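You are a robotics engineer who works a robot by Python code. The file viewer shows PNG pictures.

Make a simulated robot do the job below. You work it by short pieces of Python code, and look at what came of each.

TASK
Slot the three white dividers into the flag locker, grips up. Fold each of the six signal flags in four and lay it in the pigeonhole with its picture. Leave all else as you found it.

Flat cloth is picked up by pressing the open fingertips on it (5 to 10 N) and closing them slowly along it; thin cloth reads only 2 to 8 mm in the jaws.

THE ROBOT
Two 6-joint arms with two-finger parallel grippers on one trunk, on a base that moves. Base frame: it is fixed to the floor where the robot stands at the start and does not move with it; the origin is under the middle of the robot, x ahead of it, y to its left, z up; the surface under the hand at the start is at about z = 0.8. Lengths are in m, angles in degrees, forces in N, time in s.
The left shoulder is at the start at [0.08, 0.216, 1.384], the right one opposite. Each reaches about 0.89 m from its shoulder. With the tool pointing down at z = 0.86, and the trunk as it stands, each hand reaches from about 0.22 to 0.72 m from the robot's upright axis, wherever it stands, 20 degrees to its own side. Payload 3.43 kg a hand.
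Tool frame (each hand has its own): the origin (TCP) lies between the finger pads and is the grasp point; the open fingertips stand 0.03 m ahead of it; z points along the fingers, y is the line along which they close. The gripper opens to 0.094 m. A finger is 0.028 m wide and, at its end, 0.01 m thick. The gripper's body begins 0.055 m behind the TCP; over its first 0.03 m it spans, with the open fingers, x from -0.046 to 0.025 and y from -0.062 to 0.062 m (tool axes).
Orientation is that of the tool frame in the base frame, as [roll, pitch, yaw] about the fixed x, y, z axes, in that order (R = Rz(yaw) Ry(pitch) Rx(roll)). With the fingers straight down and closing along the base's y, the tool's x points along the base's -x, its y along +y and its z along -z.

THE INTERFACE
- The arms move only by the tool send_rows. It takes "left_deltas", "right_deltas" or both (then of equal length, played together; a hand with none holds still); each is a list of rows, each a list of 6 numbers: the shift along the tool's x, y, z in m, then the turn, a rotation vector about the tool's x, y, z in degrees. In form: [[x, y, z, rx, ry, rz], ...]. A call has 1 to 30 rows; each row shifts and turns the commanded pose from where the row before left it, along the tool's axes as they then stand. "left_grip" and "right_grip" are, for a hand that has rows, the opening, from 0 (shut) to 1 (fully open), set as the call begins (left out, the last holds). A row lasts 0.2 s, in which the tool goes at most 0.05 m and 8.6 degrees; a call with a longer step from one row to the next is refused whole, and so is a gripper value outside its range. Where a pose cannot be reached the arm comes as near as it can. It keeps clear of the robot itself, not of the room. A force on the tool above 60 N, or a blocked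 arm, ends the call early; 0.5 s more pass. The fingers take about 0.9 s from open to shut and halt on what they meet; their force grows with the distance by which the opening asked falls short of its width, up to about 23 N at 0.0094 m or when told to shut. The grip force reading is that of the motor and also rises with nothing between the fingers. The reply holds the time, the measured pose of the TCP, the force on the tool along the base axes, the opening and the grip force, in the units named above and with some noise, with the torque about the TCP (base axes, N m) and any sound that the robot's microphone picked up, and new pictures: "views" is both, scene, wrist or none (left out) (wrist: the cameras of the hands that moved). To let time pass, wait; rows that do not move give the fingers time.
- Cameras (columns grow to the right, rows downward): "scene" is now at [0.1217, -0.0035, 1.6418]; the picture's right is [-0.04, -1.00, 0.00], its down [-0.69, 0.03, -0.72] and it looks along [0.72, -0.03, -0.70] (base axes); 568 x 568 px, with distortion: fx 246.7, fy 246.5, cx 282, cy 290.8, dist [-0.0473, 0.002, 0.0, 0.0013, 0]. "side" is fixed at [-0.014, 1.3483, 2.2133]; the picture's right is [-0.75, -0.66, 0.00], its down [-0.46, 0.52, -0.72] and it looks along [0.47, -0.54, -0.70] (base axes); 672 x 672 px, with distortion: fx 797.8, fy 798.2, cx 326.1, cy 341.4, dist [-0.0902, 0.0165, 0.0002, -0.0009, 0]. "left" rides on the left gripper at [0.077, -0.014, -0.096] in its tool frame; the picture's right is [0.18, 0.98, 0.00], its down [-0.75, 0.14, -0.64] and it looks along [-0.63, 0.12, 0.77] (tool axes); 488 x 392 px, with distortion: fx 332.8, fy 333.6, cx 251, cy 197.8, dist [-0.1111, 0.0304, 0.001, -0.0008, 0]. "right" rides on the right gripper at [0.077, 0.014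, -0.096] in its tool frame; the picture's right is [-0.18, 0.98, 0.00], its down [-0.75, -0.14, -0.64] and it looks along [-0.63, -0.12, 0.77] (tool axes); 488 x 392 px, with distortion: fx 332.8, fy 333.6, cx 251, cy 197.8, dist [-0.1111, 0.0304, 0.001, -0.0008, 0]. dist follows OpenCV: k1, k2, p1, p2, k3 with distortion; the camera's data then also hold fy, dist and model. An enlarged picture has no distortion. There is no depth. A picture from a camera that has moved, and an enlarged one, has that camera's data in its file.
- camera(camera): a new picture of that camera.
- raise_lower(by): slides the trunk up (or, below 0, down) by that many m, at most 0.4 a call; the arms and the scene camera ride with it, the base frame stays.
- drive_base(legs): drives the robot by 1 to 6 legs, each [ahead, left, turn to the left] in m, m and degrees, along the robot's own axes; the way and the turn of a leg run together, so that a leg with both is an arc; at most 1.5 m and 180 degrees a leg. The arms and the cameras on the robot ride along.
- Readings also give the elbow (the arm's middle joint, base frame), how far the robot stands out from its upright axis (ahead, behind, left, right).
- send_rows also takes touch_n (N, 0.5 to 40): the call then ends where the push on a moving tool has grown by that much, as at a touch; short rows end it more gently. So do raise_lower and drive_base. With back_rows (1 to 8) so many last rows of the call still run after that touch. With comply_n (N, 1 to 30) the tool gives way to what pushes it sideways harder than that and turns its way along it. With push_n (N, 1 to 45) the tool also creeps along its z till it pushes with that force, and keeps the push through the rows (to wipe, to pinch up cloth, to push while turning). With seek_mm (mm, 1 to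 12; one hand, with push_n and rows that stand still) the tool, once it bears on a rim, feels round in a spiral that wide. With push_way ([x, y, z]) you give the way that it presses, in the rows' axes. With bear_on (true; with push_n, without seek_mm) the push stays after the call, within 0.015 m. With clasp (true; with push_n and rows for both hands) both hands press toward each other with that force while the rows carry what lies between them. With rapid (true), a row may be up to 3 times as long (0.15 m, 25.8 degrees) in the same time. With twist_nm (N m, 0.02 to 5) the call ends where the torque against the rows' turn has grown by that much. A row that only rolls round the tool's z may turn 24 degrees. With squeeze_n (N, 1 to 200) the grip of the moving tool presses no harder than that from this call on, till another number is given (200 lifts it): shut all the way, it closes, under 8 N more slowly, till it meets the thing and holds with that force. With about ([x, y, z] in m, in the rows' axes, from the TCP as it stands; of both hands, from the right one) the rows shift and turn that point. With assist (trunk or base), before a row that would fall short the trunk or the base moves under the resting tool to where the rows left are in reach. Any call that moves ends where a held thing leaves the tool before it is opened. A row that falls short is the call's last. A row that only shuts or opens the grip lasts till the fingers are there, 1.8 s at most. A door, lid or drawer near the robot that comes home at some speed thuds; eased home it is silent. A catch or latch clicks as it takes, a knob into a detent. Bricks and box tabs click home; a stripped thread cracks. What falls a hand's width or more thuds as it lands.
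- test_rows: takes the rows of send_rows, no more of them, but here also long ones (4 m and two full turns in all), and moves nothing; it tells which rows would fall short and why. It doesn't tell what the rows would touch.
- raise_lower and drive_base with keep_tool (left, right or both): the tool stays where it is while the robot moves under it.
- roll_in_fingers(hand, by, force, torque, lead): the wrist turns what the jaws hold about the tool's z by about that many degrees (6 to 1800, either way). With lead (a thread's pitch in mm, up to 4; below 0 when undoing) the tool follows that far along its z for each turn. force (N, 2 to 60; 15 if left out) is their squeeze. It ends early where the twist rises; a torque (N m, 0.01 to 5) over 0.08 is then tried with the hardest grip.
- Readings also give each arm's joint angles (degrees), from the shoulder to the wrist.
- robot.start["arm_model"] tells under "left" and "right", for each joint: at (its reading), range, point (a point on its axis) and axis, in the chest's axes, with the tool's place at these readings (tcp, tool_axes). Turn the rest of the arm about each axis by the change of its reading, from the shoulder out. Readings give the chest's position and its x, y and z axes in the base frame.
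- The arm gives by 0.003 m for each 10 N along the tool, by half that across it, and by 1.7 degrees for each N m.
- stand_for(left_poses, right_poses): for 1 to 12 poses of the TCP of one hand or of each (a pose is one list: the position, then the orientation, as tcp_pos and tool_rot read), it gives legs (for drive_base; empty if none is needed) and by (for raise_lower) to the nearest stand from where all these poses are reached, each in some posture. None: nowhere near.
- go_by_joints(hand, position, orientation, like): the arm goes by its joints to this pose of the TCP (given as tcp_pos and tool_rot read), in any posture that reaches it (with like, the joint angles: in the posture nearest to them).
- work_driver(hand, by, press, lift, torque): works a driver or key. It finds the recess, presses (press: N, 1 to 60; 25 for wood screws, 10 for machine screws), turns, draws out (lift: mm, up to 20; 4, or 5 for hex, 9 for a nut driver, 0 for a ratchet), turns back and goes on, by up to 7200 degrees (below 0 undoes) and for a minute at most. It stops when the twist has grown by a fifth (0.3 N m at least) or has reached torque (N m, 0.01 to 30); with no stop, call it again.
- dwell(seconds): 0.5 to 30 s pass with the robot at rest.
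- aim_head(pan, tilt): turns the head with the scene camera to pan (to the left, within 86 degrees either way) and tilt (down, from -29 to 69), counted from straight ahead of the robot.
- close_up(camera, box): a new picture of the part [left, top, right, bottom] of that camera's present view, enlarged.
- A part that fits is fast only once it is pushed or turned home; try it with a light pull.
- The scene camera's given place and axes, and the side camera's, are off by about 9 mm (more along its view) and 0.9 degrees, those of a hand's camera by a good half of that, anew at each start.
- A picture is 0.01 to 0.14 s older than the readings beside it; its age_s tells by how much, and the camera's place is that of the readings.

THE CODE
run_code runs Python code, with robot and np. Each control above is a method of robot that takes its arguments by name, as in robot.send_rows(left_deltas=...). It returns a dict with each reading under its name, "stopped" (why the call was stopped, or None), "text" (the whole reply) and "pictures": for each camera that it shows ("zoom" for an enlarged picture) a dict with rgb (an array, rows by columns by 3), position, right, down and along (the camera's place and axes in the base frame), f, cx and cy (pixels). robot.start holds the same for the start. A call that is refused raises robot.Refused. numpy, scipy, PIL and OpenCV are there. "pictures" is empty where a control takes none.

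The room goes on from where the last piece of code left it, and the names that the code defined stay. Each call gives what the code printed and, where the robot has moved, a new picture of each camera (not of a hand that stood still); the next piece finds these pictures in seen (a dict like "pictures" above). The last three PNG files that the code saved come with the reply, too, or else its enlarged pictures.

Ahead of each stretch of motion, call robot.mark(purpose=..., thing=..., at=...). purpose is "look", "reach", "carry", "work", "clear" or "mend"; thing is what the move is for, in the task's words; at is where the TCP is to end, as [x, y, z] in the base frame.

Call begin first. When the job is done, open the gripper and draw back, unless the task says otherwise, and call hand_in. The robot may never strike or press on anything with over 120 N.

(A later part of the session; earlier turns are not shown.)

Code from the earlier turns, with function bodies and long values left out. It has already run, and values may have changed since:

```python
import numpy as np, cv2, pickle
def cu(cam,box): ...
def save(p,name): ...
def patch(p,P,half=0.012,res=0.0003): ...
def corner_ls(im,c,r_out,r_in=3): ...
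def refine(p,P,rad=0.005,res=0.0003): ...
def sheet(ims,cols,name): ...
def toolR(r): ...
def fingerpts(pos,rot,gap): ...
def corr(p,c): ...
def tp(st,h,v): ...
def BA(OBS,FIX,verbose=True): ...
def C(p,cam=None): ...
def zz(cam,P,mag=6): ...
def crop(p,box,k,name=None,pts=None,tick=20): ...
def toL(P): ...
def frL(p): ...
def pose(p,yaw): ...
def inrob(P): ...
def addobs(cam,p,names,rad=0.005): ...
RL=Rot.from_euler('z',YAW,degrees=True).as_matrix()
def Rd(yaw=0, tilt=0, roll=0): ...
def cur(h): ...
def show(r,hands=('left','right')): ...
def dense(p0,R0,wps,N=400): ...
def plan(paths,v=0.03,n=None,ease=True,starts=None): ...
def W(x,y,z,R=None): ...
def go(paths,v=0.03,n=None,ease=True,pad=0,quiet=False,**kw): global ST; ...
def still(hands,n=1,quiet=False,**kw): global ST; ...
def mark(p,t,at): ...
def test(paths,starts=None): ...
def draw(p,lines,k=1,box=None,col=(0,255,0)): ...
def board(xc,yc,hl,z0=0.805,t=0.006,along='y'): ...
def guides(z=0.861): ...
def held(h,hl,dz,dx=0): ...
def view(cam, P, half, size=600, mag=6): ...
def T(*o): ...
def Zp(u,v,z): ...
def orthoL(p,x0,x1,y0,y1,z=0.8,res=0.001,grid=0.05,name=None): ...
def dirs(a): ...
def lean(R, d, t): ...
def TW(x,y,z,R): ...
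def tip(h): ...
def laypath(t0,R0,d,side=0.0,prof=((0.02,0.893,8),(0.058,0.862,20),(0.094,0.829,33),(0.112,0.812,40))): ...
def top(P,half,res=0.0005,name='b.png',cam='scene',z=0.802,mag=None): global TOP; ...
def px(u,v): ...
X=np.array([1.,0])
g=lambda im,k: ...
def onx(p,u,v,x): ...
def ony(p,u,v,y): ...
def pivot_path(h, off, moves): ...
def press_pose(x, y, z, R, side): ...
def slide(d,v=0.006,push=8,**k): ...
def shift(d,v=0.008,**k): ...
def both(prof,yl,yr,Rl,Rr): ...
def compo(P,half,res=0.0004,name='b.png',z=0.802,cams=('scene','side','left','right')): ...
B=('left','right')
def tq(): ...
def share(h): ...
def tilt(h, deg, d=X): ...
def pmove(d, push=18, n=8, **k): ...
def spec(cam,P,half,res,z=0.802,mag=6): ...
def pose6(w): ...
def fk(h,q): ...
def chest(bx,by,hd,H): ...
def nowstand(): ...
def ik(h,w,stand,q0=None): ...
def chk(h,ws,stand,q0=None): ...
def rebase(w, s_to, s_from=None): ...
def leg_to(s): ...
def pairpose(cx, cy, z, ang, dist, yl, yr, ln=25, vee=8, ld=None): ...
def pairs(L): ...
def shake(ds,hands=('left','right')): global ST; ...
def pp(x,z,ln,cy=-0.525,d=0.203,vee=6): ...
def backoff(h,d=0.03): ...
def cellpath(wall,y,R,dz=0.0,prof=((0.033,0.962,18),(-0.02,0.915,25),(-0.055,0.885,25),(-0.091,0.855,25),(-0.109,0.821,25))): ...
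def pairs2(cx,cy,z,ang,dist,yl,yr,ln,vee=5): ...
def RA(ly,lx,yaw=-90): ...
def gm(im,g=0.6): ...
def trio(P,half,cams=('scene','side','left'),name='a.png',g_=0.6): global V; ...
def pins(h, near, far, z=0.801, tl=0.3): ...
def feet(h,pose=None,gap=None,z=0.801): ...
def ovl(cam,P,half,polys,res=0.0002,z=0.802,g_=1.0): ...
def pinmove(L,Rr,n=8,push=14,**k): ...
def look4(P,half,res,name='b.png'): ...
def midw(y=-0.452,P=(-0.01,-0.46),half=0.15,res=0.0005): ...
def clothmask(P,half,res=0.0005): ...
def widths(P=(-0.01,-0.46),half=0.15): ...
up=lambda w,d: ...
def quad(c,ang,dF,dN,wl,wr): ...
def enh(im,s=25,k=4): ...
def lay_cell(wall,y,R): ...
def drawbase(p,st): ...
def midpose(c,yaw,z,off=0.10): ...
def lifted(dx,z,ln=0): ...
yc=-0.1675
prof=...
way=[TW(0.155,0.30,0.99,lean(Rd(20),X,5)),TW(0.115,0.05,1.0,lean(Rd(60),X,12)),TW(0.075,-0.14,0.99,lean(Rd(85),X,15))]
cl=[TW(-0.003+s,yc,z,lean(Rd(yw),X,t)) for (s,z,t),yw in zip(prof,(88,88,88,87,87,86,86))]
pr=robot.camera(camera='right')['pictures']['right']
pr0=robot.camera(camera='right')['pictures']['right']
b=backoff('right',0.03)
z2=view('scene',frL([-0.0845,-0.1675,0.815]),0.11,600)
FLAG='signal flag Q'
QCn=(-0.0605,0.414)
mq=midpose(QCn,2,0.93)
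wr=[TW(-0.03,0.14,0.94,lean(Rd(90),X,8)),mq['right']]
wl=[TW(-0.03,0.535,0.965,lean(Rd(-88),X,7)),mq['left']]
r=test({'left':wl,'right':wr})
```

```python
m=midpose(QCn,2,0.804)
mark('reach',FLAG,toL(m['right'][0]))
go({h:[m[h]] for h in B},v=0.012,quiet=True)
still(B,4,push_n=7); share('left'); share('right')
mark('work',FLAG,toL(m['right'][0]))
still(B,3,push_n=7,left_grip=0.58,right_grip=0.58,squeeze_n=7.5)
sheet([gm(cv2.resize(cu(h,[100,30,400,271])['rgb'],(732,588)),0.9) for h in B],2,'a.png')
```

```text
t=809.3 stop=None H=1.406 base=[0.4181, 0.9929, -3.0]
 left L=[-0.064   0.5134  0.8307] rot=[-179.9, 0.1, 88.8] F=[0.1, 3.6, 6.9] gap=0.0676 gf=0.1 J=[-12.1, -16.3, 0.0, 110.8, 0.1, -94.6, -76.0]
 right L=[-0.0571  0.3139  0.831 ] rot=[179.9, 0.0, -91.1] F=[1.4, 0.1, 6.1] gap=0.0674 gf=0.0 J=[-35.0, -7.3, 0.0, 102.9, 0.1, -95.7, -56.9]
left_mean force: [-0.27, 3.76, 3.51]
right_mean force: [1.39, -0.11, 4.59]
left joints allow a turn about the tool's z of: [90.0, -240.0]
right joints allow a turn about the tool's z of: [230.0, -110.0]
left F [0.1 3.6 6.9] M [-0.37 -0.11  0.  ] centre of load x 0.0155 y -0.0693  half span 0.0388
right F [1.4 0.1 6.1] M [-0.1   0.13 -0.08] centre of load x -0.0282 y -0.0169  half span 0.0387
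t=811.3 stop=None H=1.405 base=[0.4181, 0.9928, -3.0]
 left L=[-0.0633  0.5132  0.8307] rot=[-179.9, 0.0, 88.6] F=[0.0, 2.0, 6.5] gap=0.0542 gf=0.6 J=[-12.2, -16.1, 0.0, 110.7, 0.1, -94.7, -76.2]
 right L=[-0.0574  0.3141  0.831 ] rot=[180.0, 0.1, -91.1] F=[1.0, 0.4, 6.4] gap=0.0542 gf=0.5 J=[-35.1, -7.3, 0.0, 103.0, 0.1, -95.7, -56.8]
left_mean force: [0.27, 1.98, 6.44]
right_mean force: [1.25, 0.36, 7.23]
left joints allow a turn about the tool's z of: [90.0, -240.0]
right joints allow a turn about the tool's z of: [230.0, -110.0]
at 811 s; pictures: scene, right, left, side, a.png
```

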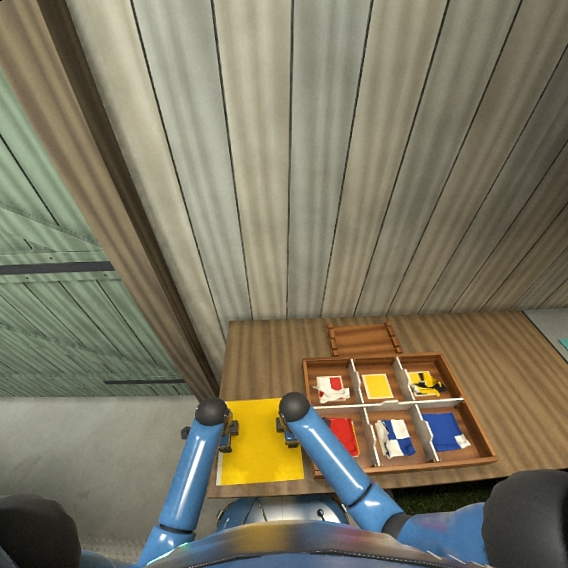

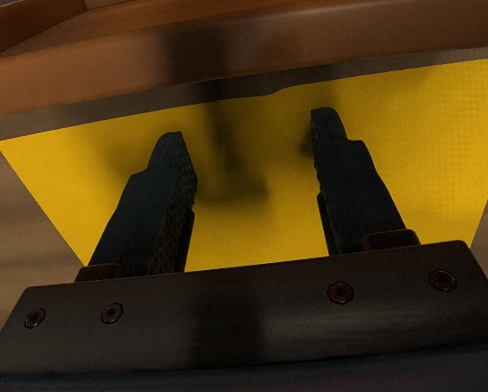

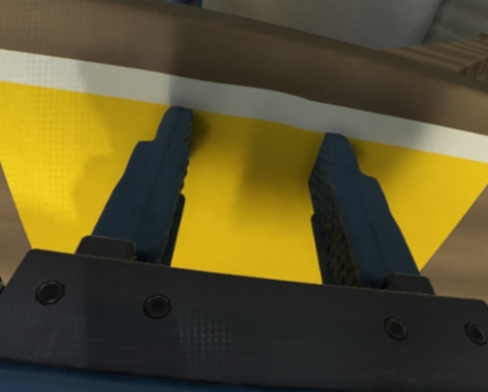

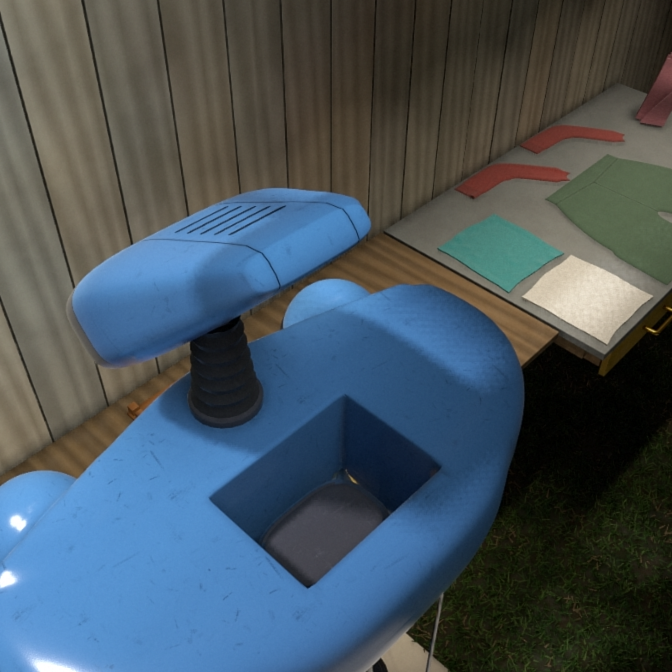

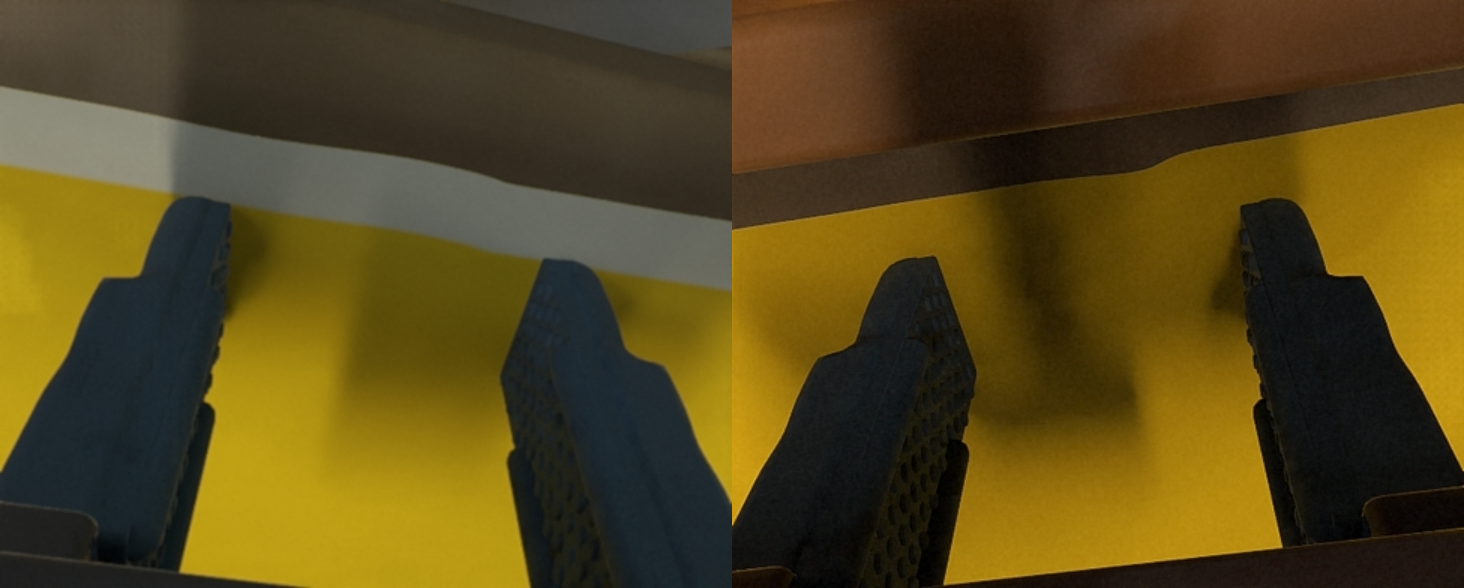

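```python
def qedges():
    m_=ovl('scene',QCn,0.15,[],0.0005).astype(float); Y_=(m_[...,0]>150)&(m_[...,2]<70)&(m_[...,1]>110)
    out=[]
    for y in(0.47,0.44,0.414,0.39,0.365):
        j=int((QCn[1]+0.15-y)/0.0005); k=np.where(Y_[:,j-3:j+4].mean(1)>0.5)[0]
        out.append((round(QCn[0]+0.15-k.min()*0.0005,4),round(QCn[0]+0.15-k.max()*0.0005,4),round((k.max()-k.min())*0.0005,4)))
    print([tuple(map(float,o)) for o in out])
qedges()
mark('mend',FLAG,toL(cur('right')[0]))
still(B,5,push_n=18)
qedges()
sheet([gm(cv2.resize(cu(h,[100,30,400,271])['rgb'],(732,588)),0.9) for h in B],2,'a.png')
```

```text
[(0.056, -0.1795, 0.2355), (0.057, -0.179, 0.236), (0.0575, -0.178, 0.2355), (0.0585, -0.1775, 0.236), (0.0595, -0.1765, 0.236)]
t=812.5 stop=None H=1.405 base=[0.4181, 0.9929, -3.0]
 left L=[-0.0634  0.5131  0.8307] rot=[-179.9, 0.0, 88.6] F=[-0.9, 2.2, 16.3] gap=0.0544 gf=1.4 J=[-12.2, -16.0, 0.0, 110.5, 0.0, -94.7, -76.3]
 right L=[-0.0574  0.3142  0.8309] rot=[180.0, 0.0, -91.1] F=[0.8, -1.0, 17.0] gap=0.0542 gf=1.1 J=[-35.0, -7.2, 0.0, 102.7, 0.1, -95.7, -56.9]
left_mean force: [0.15, 4.11, 16.74]
right_mean force: [0.92, -1.25, 16.29]
left joints allow a turn about the tool's z of: [90.0, -240.0]
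right joints allow a turn about the tool's z of: [230.0, -110.0]
[(0.056, -0.1795, 0.2355), (0.057, -0.179, 0.236), (0.0575, -0.178, 0.2355), (0.0585, -0.1775, 0.236), (0.0595, -0.1765, 0.236)]
at 813 s; pictures: scene, side, a.png
```

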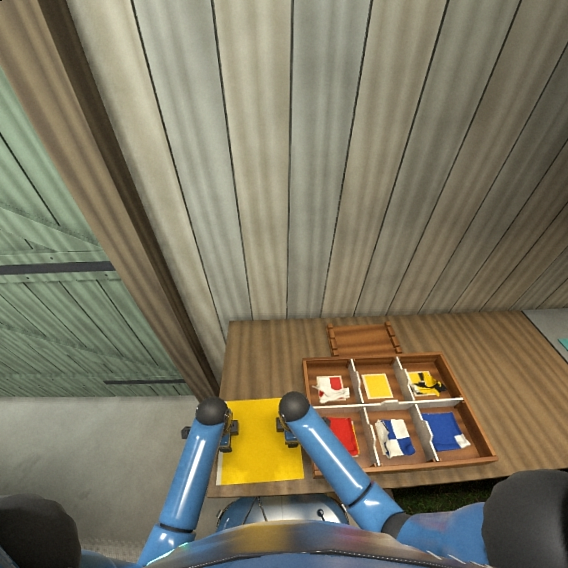

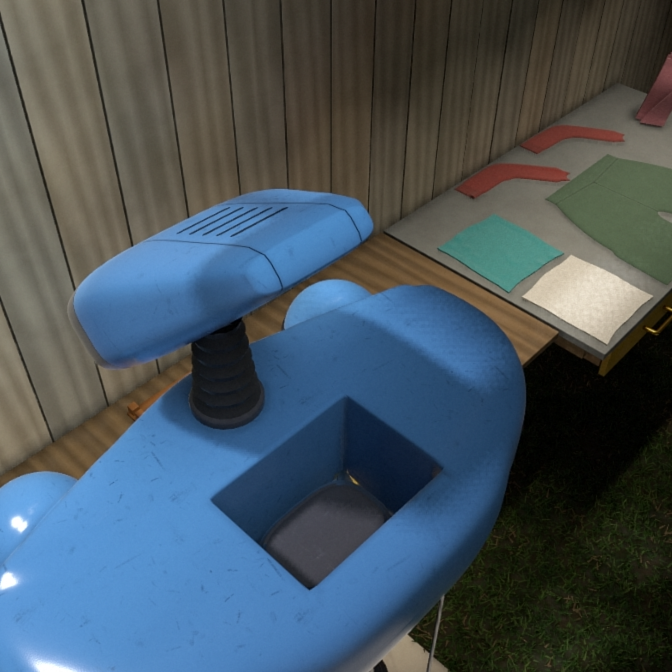

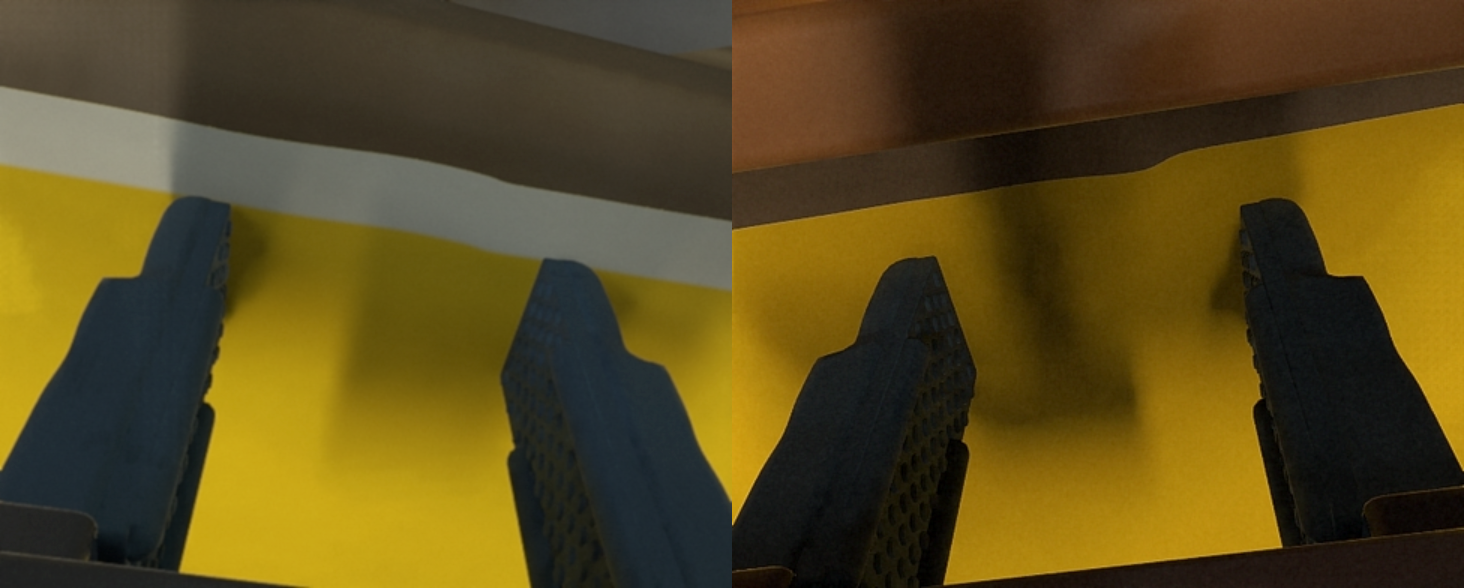

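```python
still(B,4,push_n=16,left_grip=0.745,right_grip=0.745,squeeze_n=7.5)
qedges()
sheet([gm(cv2.resize(cu(h,[100,30,400,271])['rgb'],(732,588)),0.9) for h in B],2,'a.png')
```

```text
t=813.9 stop=None H=1.406 base=[0.4181, 0.9929, -3.0]
 left L=[-0.0633  0.5126  0.8307] rot=[-179.9, 0.0, 88.5] F=[0.9, 1.4, 16.0] gap=0.0690 gf=0.2 J=[-12.3, -16.0, 0.0, 110.5, 0.1, -94.7, -76.2]
 right L=[-0.0566  0.3149  0.8309] rot=[180.0, 0.1, -91.1] F=[0.7, 1.0, 18.8] gap=0.0690 gf=0.1 J=[-35.0, -7.0, 0.0, 102.6, 0.2, -95.6, -57.0]
left_mean force: [-0.11, 2.04, 16.01]
right_mean force: [3.55, 0.4, 15.78]
left joints allow a turn about the tool's z of: [90.0, -240.0]
right joints allow a turn about the tool's z of: [230.0, -110.0]
[(0.0565, -0.1805, 0.237), (0.057, -0.1795, 0.2365), (0.058, -0.1795, 0.2375), (0.0585, -0.179, 0.2375), (0.0595, -0.179, 0.2385)]
at 814 s; pictures: scene, right, left, side, a.png
```

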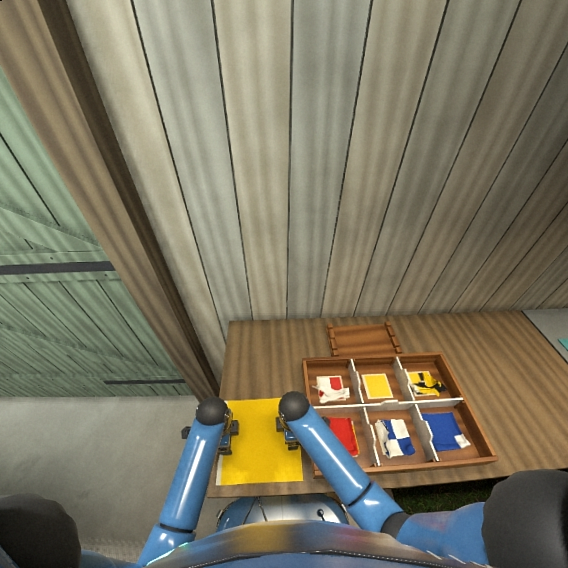

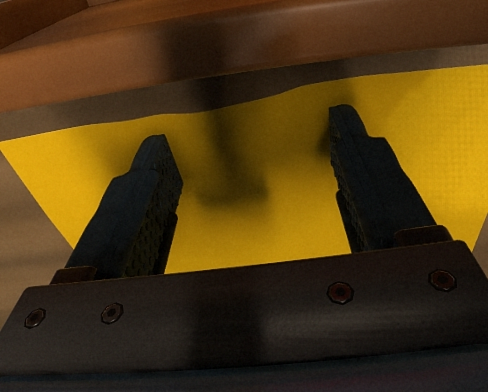

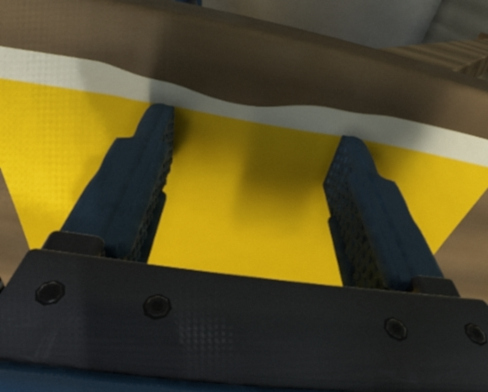

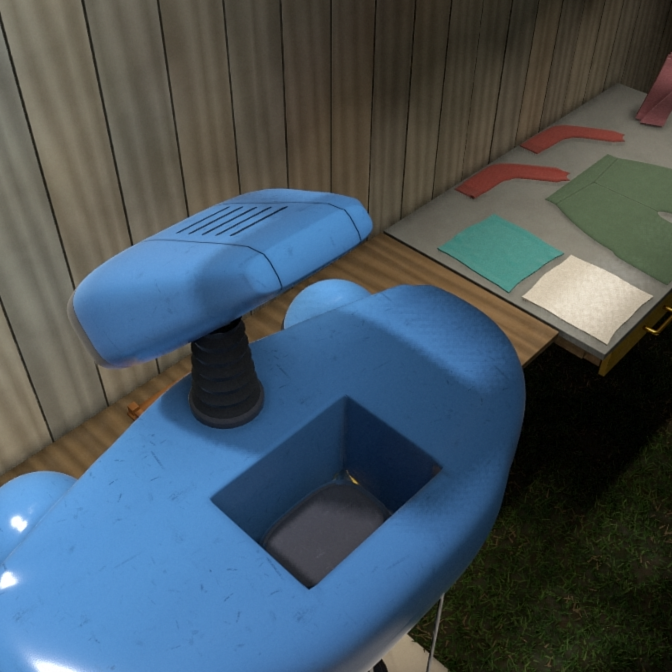

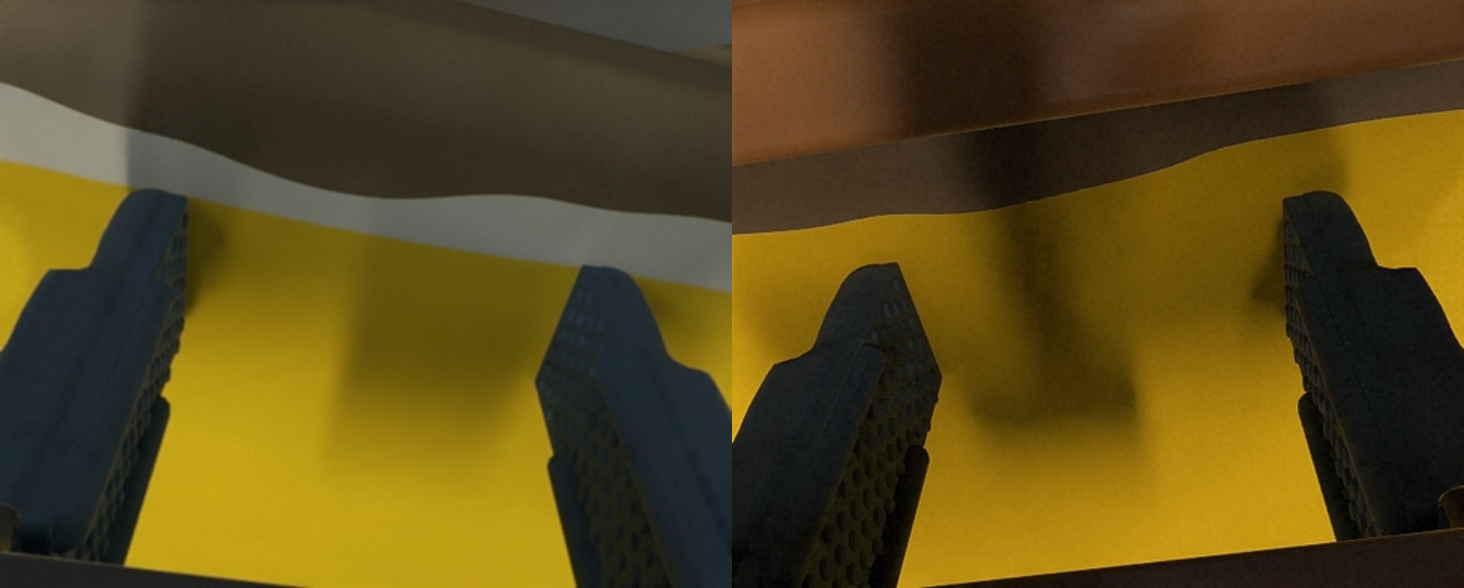

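```python
still(B,3,push_n=24,quiet=True)
mark('work',FLAG,toL(cur('right')[0]))
still(B,3,push_n=24,left_grip=0.51,right_grip=0.51,squeeze_n=20); share('left'); share('right')
qedges()
sheet([gm(cv2.resize(cu(h,[100,30,400,271])['rgb'],(732,588)),0.9) for h in B],2,'a.png')
```

```text
t=816.4 stop=None H=1.406 base=[0.4181, 0.9929, -3.0]
 left L=[-0.0636  0.5126  0.8306] rot=[-179.9, 0.0, 88.6] F=[0.2, 2.2, 23.3] gap=0.0488 gf=2.5 J=[-12.2, -15.8, 0.0, 110.3, 0.1, -94.7, -76.2]
 right L=[-0.0576  0.3148  0.8309] rot=[180.0, 0.2, -91.1] F=[-1.0, 0.7, 24.8] gap=0.0480 gf=2.1 J=[-34.9, -7.0, 0.0, 102.5, 0.2, -95.6, -57.0]
left_mean force: [0.38, 2.18, 23.36]
right_mean force: [-0.08, 0.49, 24.04]
left joints allow a turn about the tool's z of: [90.0, -240.0]
right joints allow a turn about the tool's z of: [230.0, -110.0]
left F [ 0.2  2.2 23.3] M [-0.32  0.17 -0.11] centre of load x -0.0076 y -0.0166  half span 0.0294
right F [-1.   0.7 24.8] M [-0.2   0.46 -0.03] centre of load x -0.0173 y -0.0089  half span 0.0290
[(0.0485, -0.173, 0.2215), (0.049, -0.1725, 0.2215), (0.0495, -0.1725, 0.222), (0.05, -0.172, 0.222), (0.0505, -0.1715, 0.222)]
at 816 s; pictures: scene, right, left, side, a.png
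```

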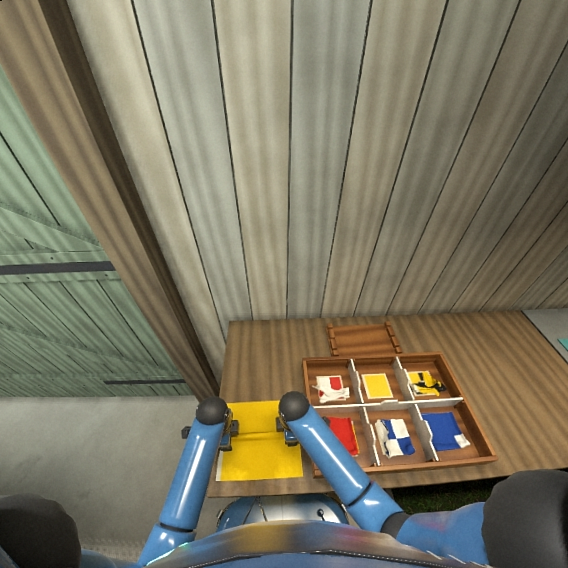

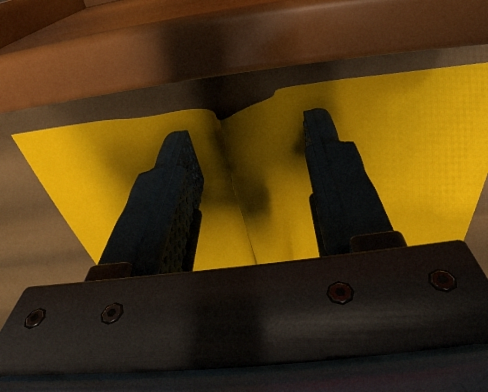

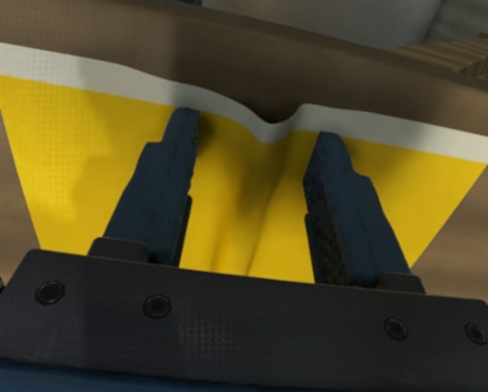

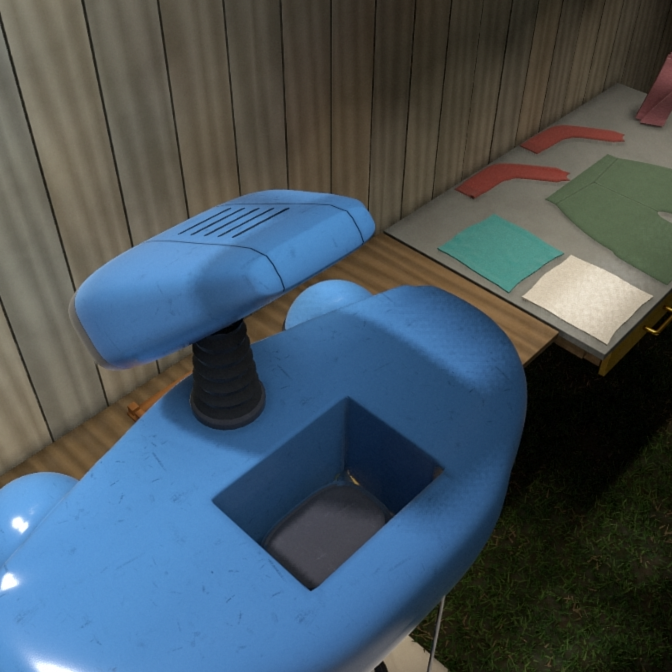

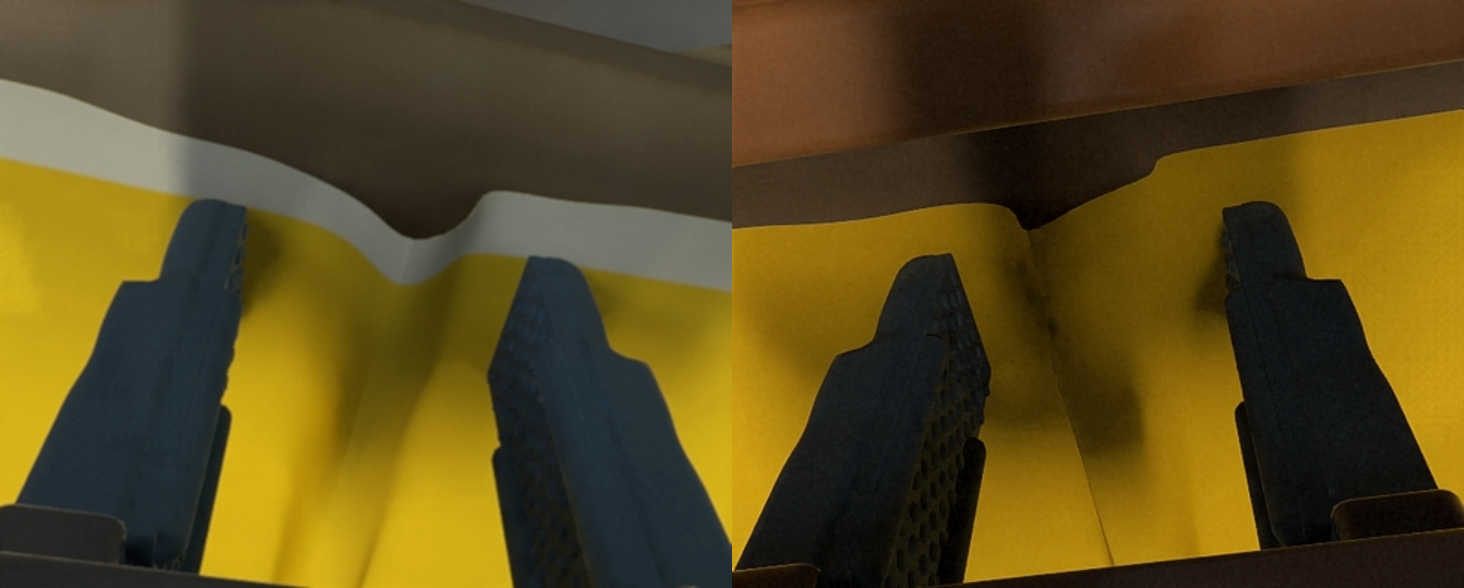

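```python
still(B,7,push_n=9,left_grip=0,right_grip=0,squeeze_n=7.5)
def pairq(x,z,ln,yaw=2,y=0.414,off=None):
    a=np.radians(yaw); u=np.array([-np.sin(a),np.cos(a)]); c=np.array([x,y])
    return {'left':TW(*(c+u*off),z,lean(Rd(-90+yaw),(np.cos(a),np.sin(a)),ln)),'right':TW(*(c-u*off),z,lean(Rd(90+yaw),(np.cos(a),np.sin(a)),ln))}
off=np.linalg.norm((tip('left')-tip('right'))[:2])/2-0.0002; print(off)
xs=0.19
L1=[pairq(-0.055,0.85,3,off=off),pairq(-0.01,0.897,11,off=off),pairq(0.10,0.905,8,1,off=off),pairq(xs,0.90,5,0,off=off)]
L2=[pairq(xs-s,z,t,0,off=off) for s,z,t in ((0.008,0.883,10),(0.046,0.855,20),(0.083,0.827,33),(0.103,0.812,40))]
r=test({h:[p[h] for p in L1+L2] for h in B})
if r['text'].startswith('every'):
    mark('carry',FLAG,toL(L1[-1]['right'][0]))
    go({h:[p[h] for p in L1] for h in B},v=0.02,squeeze_n=20)
    save(gm(view('scene',frL([xs,0.414,0.85]),0.15,700)['rgb'],0.9),'c.png')
```

```text
t=821.4 stop=None H=1.405 base=[0.4181, 0.9929, -3.0]
 left L=[-0.0638  0.513   0.8307] rot=[-179.8, 0.0, 88.6] F=[0.0, 1.2, 10.7] gap=0.0020 gf=6.8 J=[-12.3, -16.1, 0.0, 110.6, 0.1, -94.8, -76.1]
 right L=[-0.0568  0.3145  0.831 ] rot=[-179.9, 0.2, -91.1] F=[1.7, 1.2, 8.3] gap=0.0020 gf=8.3 J=[-34.9, -7.3, 0.0, 102.9, 0.2, -95.5, -57.0]
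left_mean force: [-0.22, 0.74, 9.11]
right_mean force: [1.95, 1.39, 9.13]
left joints allow a turn about the tool's z of: [90.0, -240.0]
right joints allow a turn about the tool's z of: [230.0, -110.0]
0.09906612637600674
every row is in reach
t=825.3 stop=None H=1.405 base=[0.4181, 0.9929, -3.0]
 left L=[0.1867 0.5137 0.9247] rot=[174.9, -0.2, 87.1] F=[1.2, 2.2, -0.7] gap=0.0018 gf=22.7 J=[-6.5, 21.3, 0.0, 83.9, -0.8, -100.2, -83.5]
 right L=[0.1871 0.3146 0.9242] rot=[-175.0, -0.1, -93.1] F=[0.0, -0.3, 0.0] gap=0.0018 gf=23.2 J=[-20.4, 26.3, 0.0, 76.0, -1.8, -97.7, -69.8]
left joints allow a turn about the tool's z of: [80.0, -250.0]
right joints allow a turn about the tool's z of: [240.0, -100.0]
at 826 s; pictures: scene, right, left, side, c.png
```

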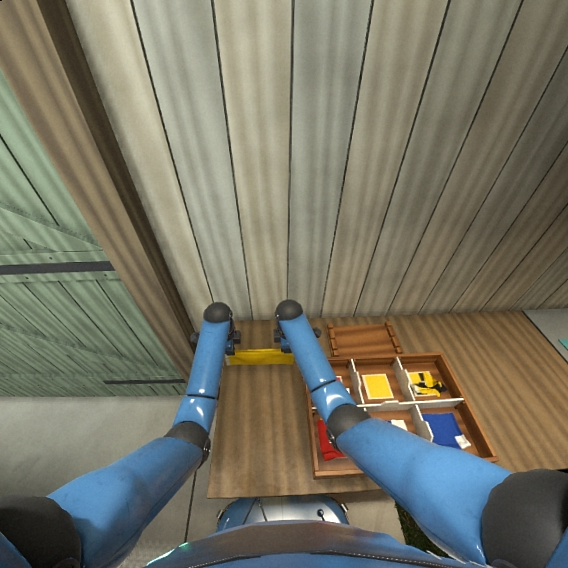

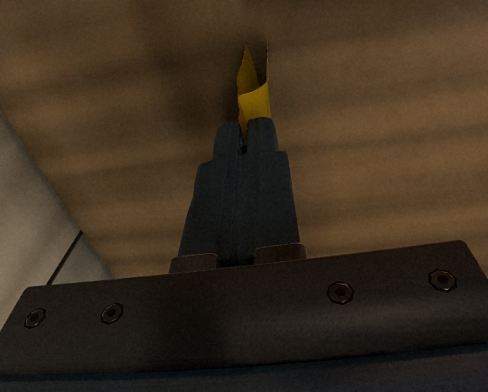

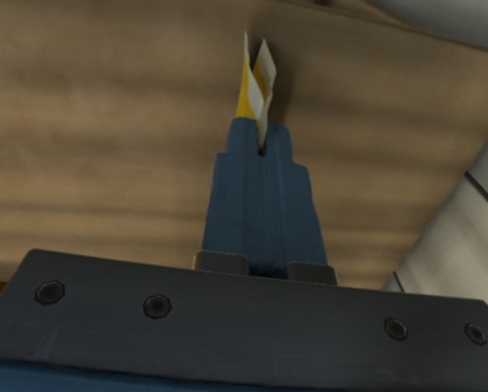

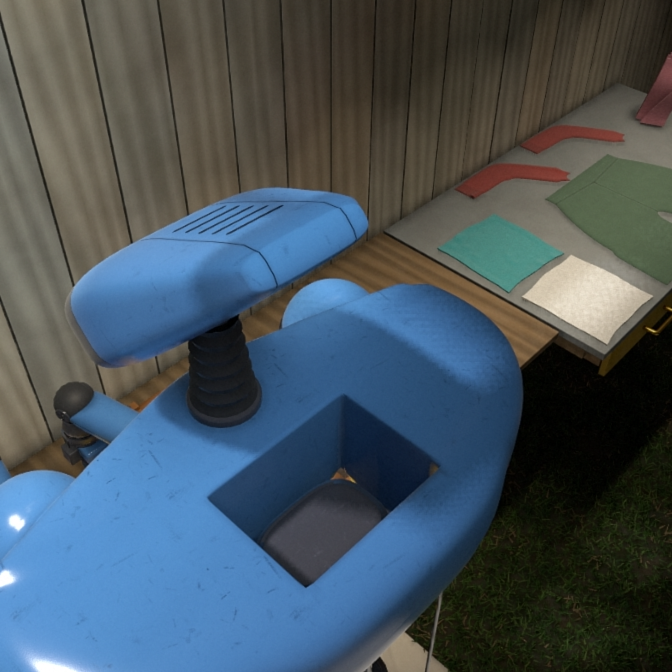

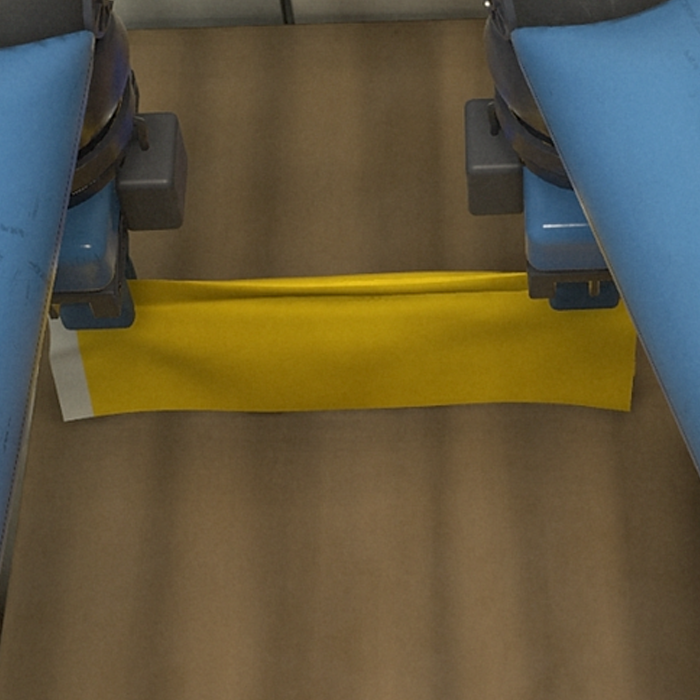

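```python
mark('work',FLAG,toL(L2[-1]['right'][0]))
go({h:[p[h] for p in L2] for h in B},v=0.017)
mark('clear',FLAG,toL(backoff('right',0.032)[0]))
still(B,2,left_grip=0.14,right_grip=0.14,quiet=True)
wl=[backoff('left',0.032),TW(0.055,0.535,0.87,lean(Rd(-90),X,28)),TW(0.0,0.575,0.89,lean(Rd(-88),X,14))]
wr=[backoff('right',0.032),TW(0.078,0.335,0.875,lean(Rd(75),X,22)),TW(0.138,0.40,0.855,lean(Rd(12),X,3))]
r=test({'left':wl,'right':wr})
if r['text'].startswith('every'):
    go({'left':wl[:1],'right':wr[:1]},v=0.016,quiet=True)
    mark('reach',FLAG,toL(wr[-1][0]))
    go({'left':wl[1:],'right':wr[1:]},v=0.03,right_grip=0.75,left_grip=0.72)
    sheet([ovl(c,(0.14,0.414),0.15,feet('right'),0.0005,g_=(0.7 if c=='right' else 1.0)) for c in('scene','right')],2,'b.png')
```

```text
t=828.8 stop=None H=1.405 base=[0.4181, 0.9929, -3.0]
 left L=[0.0683 0.5137 0.8354] rot=[140.5, 0.4, 86.7] F=[0.9, 3.6, -1.6] gap=0.0018 gf=22.6 J=[-11.9, -15.6, 0.0, 102.7, -9.5, -48.5, -74.4]
 right L=[0.0682 0.3151 0.8359] rot=[-140.4, 0.2, -92.9] F=[3.3, -0.8, 0.4] gap=0.0018 gf=23.2 J=[-35.7, -7.6, 0.0, 95.7, -26.1, -57.0, -46.1]
left joints allow a turn about the tool's z of: [90.0, -240.0]
right joints allow a turn about the tool's z of: [210.0, -120.0]
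every row is in reach
t=835.1 stop=None H=1.405 base=[0.4181, 0.9929, -3.0]
 left L=[-0.0077  0.5744  0.9191] rot=[165.7, 0.4, 88.7] F=[-0.5, 0.5, -1.5] gap=0.0674 gf=0.1 J=[1.6, -15.2, 0.0, 124.8, 0.4, -95.3, -89.7]
 right L=[0.1366 0.4002 0.8847] rot=[-179.0, 3.0, -171.5] F=[1.0, 0.1, 1.3] gap=0.0708 gf=0.1 J=[-31.3, 25.7, 0.0, 70.0, -1.9, -93.2, 19.7]
left joints allow a turn about the tool's z of: [80.0, -260.0]
right joints allow a turn about the tool's z of: [150.0, -190.0]
at 835 s; pictures: scene, right, left, side, b.png
```

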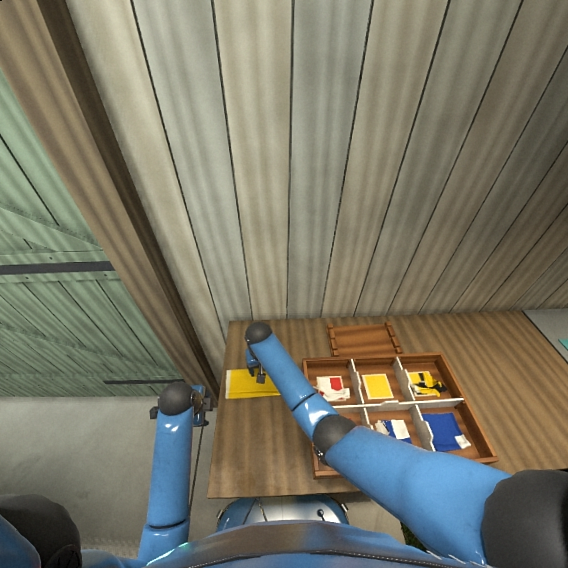

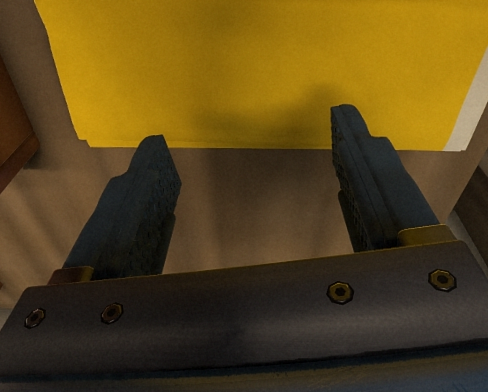

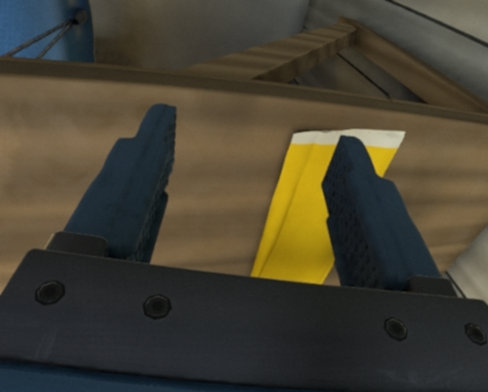

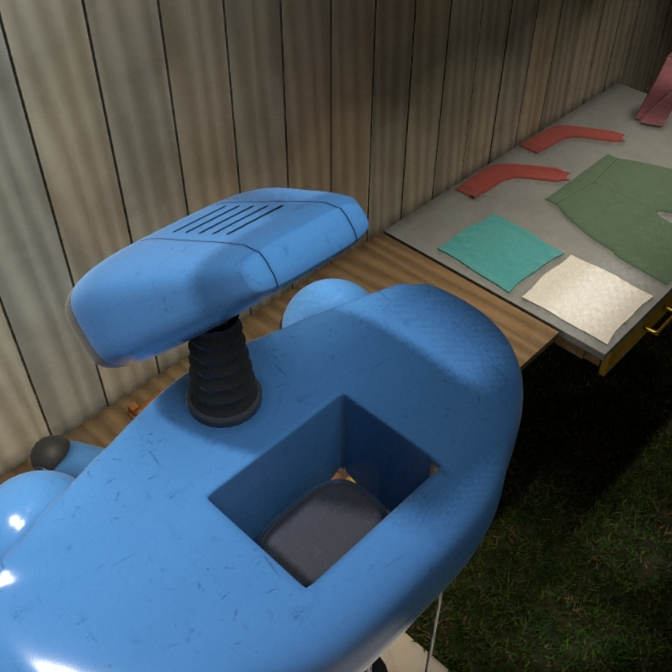

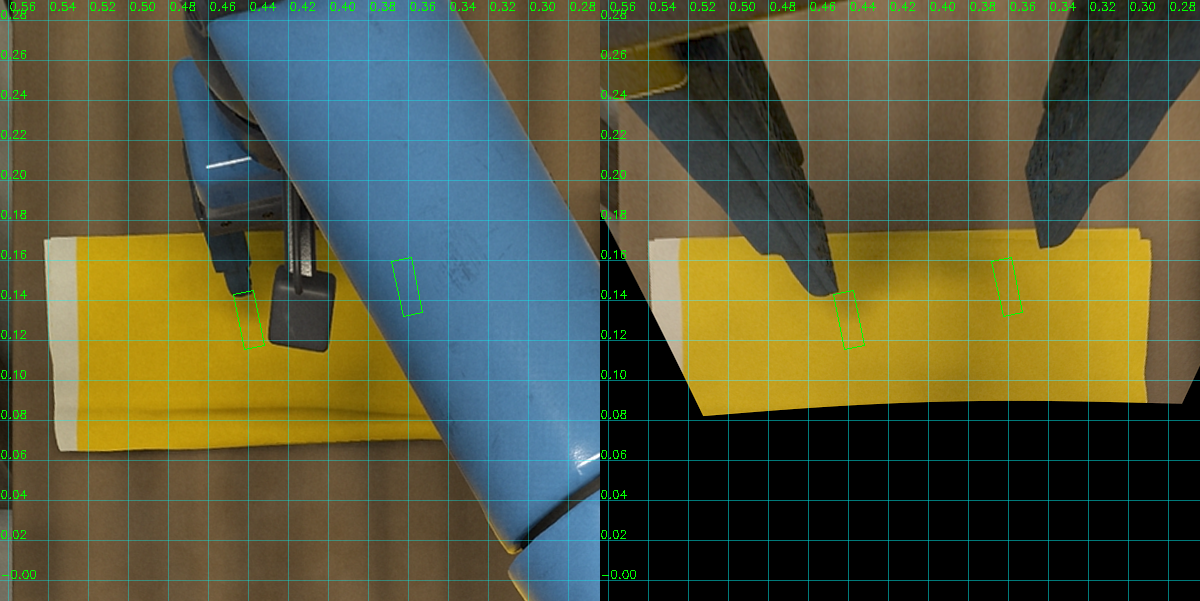

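```python
R4=lean(Rd(1.4),-X,0.3); c2=(0.120,0.4142)
mark('reach',FLAG,[c2[0],c2[1],0.831])
go({'right':[TW(c2[0]+0.003,c2[1]-0.003,0.825,Rd(3)),TW(*c2,0.8045,R4)]},v=0.012,quiet=True)
still(('right',),4,push_n=10); share('right')
mark('work',FLAG,[c2[0],c2[1],0.831])
still(('right',),3,push_n=10,right_grip=0.62,squeeze_n=7.5)
pr=robot.camera(camera='right')['pictures']['right']
sheet([gm(cv2.resize(pr['rgb'],(747,600),interpolation=cv2.INTER_CUBIC),0.9),np.pad(gm(view('scene',frL([c2[0],c2[1],0.81]),0.14,600)['rgb'],0.9),((0,0),(0,147),(0,0)))],2,'a.png')
```

```text
t=838.0 stop=None H=1.405 base=[0.4181, 0.9928, -3.0]
 right L=[0.1203 0.4146 0.8311] rot=[-180.0, 0.0, 178.8] F=[0.5, -1.3, 9.7] gap=0.0708 gf=0.4 J=[-32.8, 27.7, 0.0, 57.0, 0.1, -84.8, 31.0]
left_mean force: [-0.26, 0.71, -1.73]
right_mean force: [0.72, -0.65, 5.88]
right joints allow a turn about the tool's z of: [140.0, -200.0]
right F [ 0.5 -1.3  9.7] M [-0.23  0.21 -0.09] centre of load x -0.0232 y -0.0197  half span 0.0404
t=839.7 stop=None H=1.405 base=[0.4181, 0.9929, -3.0]
 right L=[0.1209 0.4151 0.8311] rot=[-180.0, -0.2, 178.4] F=[1.1, 0.0, 10.1] gap=0.0582 gf=0.6 J=[-32.8, 27.9, 0.0, 56.7, 0.1, -84.8, 31.3]
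left_mean force: [-0.09, 0.99, -1.84]
right_mean force: [1.1, -0.01, 10.06]
right joints allow a turn about the tool's z of: [140.0, -200.0]
at 840 s; pictures: scene, right, side, a.png
```

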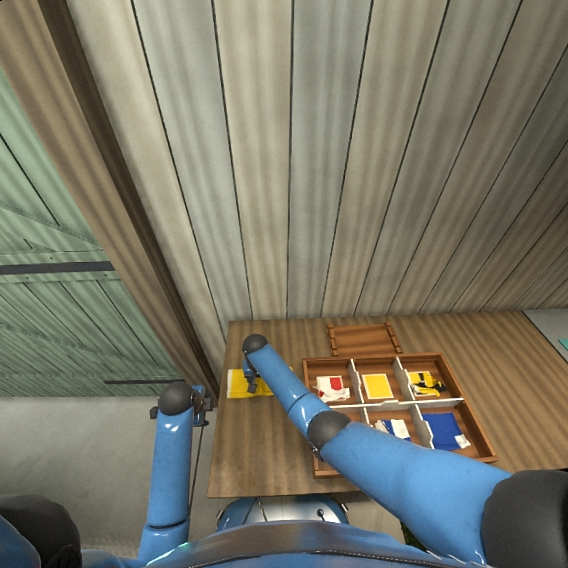

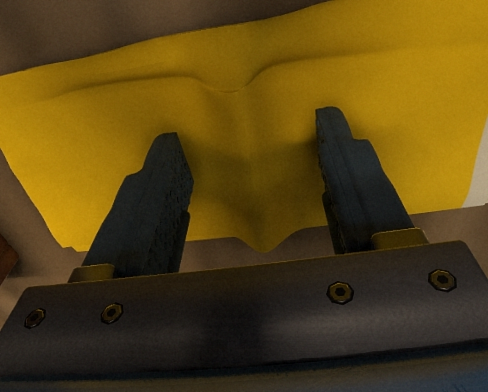

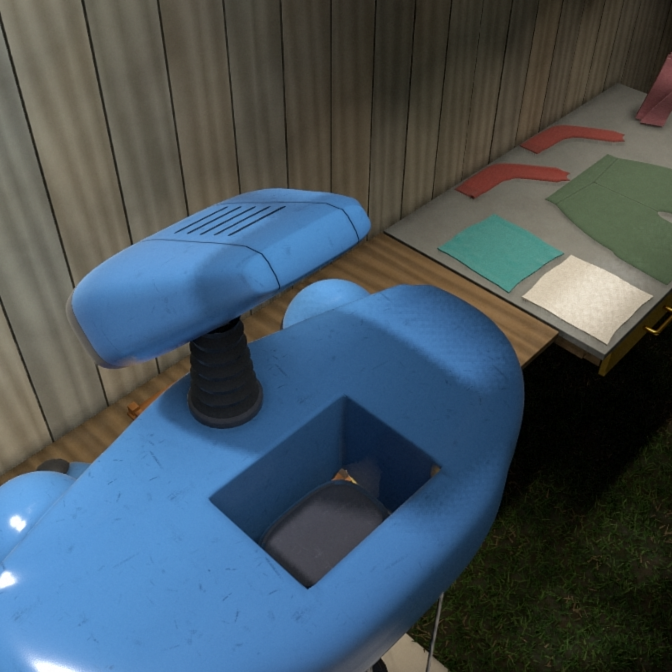

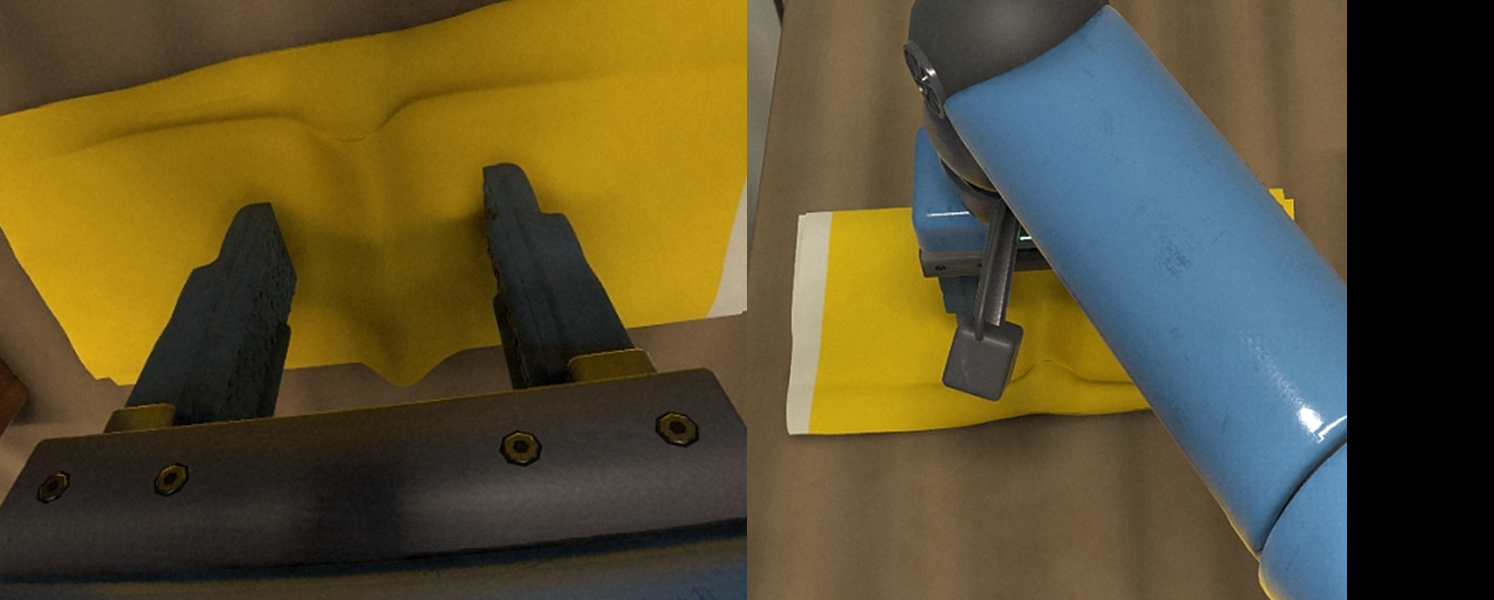

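```python
still(('right',),7,push_n=9,right_grip=0,squeeze_n=7.5)
mark('carry',FLAG,[c2[0],c2[1],0.98])
go({'right':[(cur('right')[0]+[0,0,0.05],None)]},v=0.014,squeeze_n=20,quiet=True)
ST=robot.raise_lower(by=0.09); show(ST)
pr=robot.camera(camera='right')['pictures']['right']
sheet([gm(cv2.resize(pr['rgb'],(747,600),interpolation=cv2.INTER_CUBIC),0.8),np.pad(gm(view('scene',frL([c2[0],c2[1],0.90]),0.12,600)['rgb'],0.8),((0,0),(0,147),(0,0)))],2,'a.png')
```

```text
t=845.8 stop=None H=1.405 base=[0.4181, 0.9928, -3.0]
 right L=[0.1212 0.4148 0.8312] rot=[179.8, -0.1, 178.5] F=[2.5, -0.1, 7.1] gap=0.0024 gf=10.3 J=[-32.7, 27.8, 0.0, 56.8, 0.3, -84.7, 31.1]
left_mean force: [0.11, 0.46, -1.94]
right_mean force: [1.76, -0.71, 8.84]
right joints allow a turn about the tool's z of: [140.0, -200.0]
t=849.1 stop=None H=1.496 base=[0.4181, 0.9929, -3.0]
 left L=[-0.0073  0.5749  1.0084] rot=[165.7, 0.4, 88.7] F=[-0.7, 2.3, -1.8] gap=0.0674 gf=0.0 J=[1.7, -15.1, 0.0, 124.6, 0.4, -95.2, -89.8]
 right L=[0.1201 0.4146 0.9666] rot=[179.8, -0.2, 178.6] F=[0.6, -0.3, 0.8] gap=0.0022 gf=23.5 J=[-32.7, 26.2, 0.0, 67.7, 0.3, -94.0, 31.2]
at 850 s; pictures: scene, right, left, side, a.png
```

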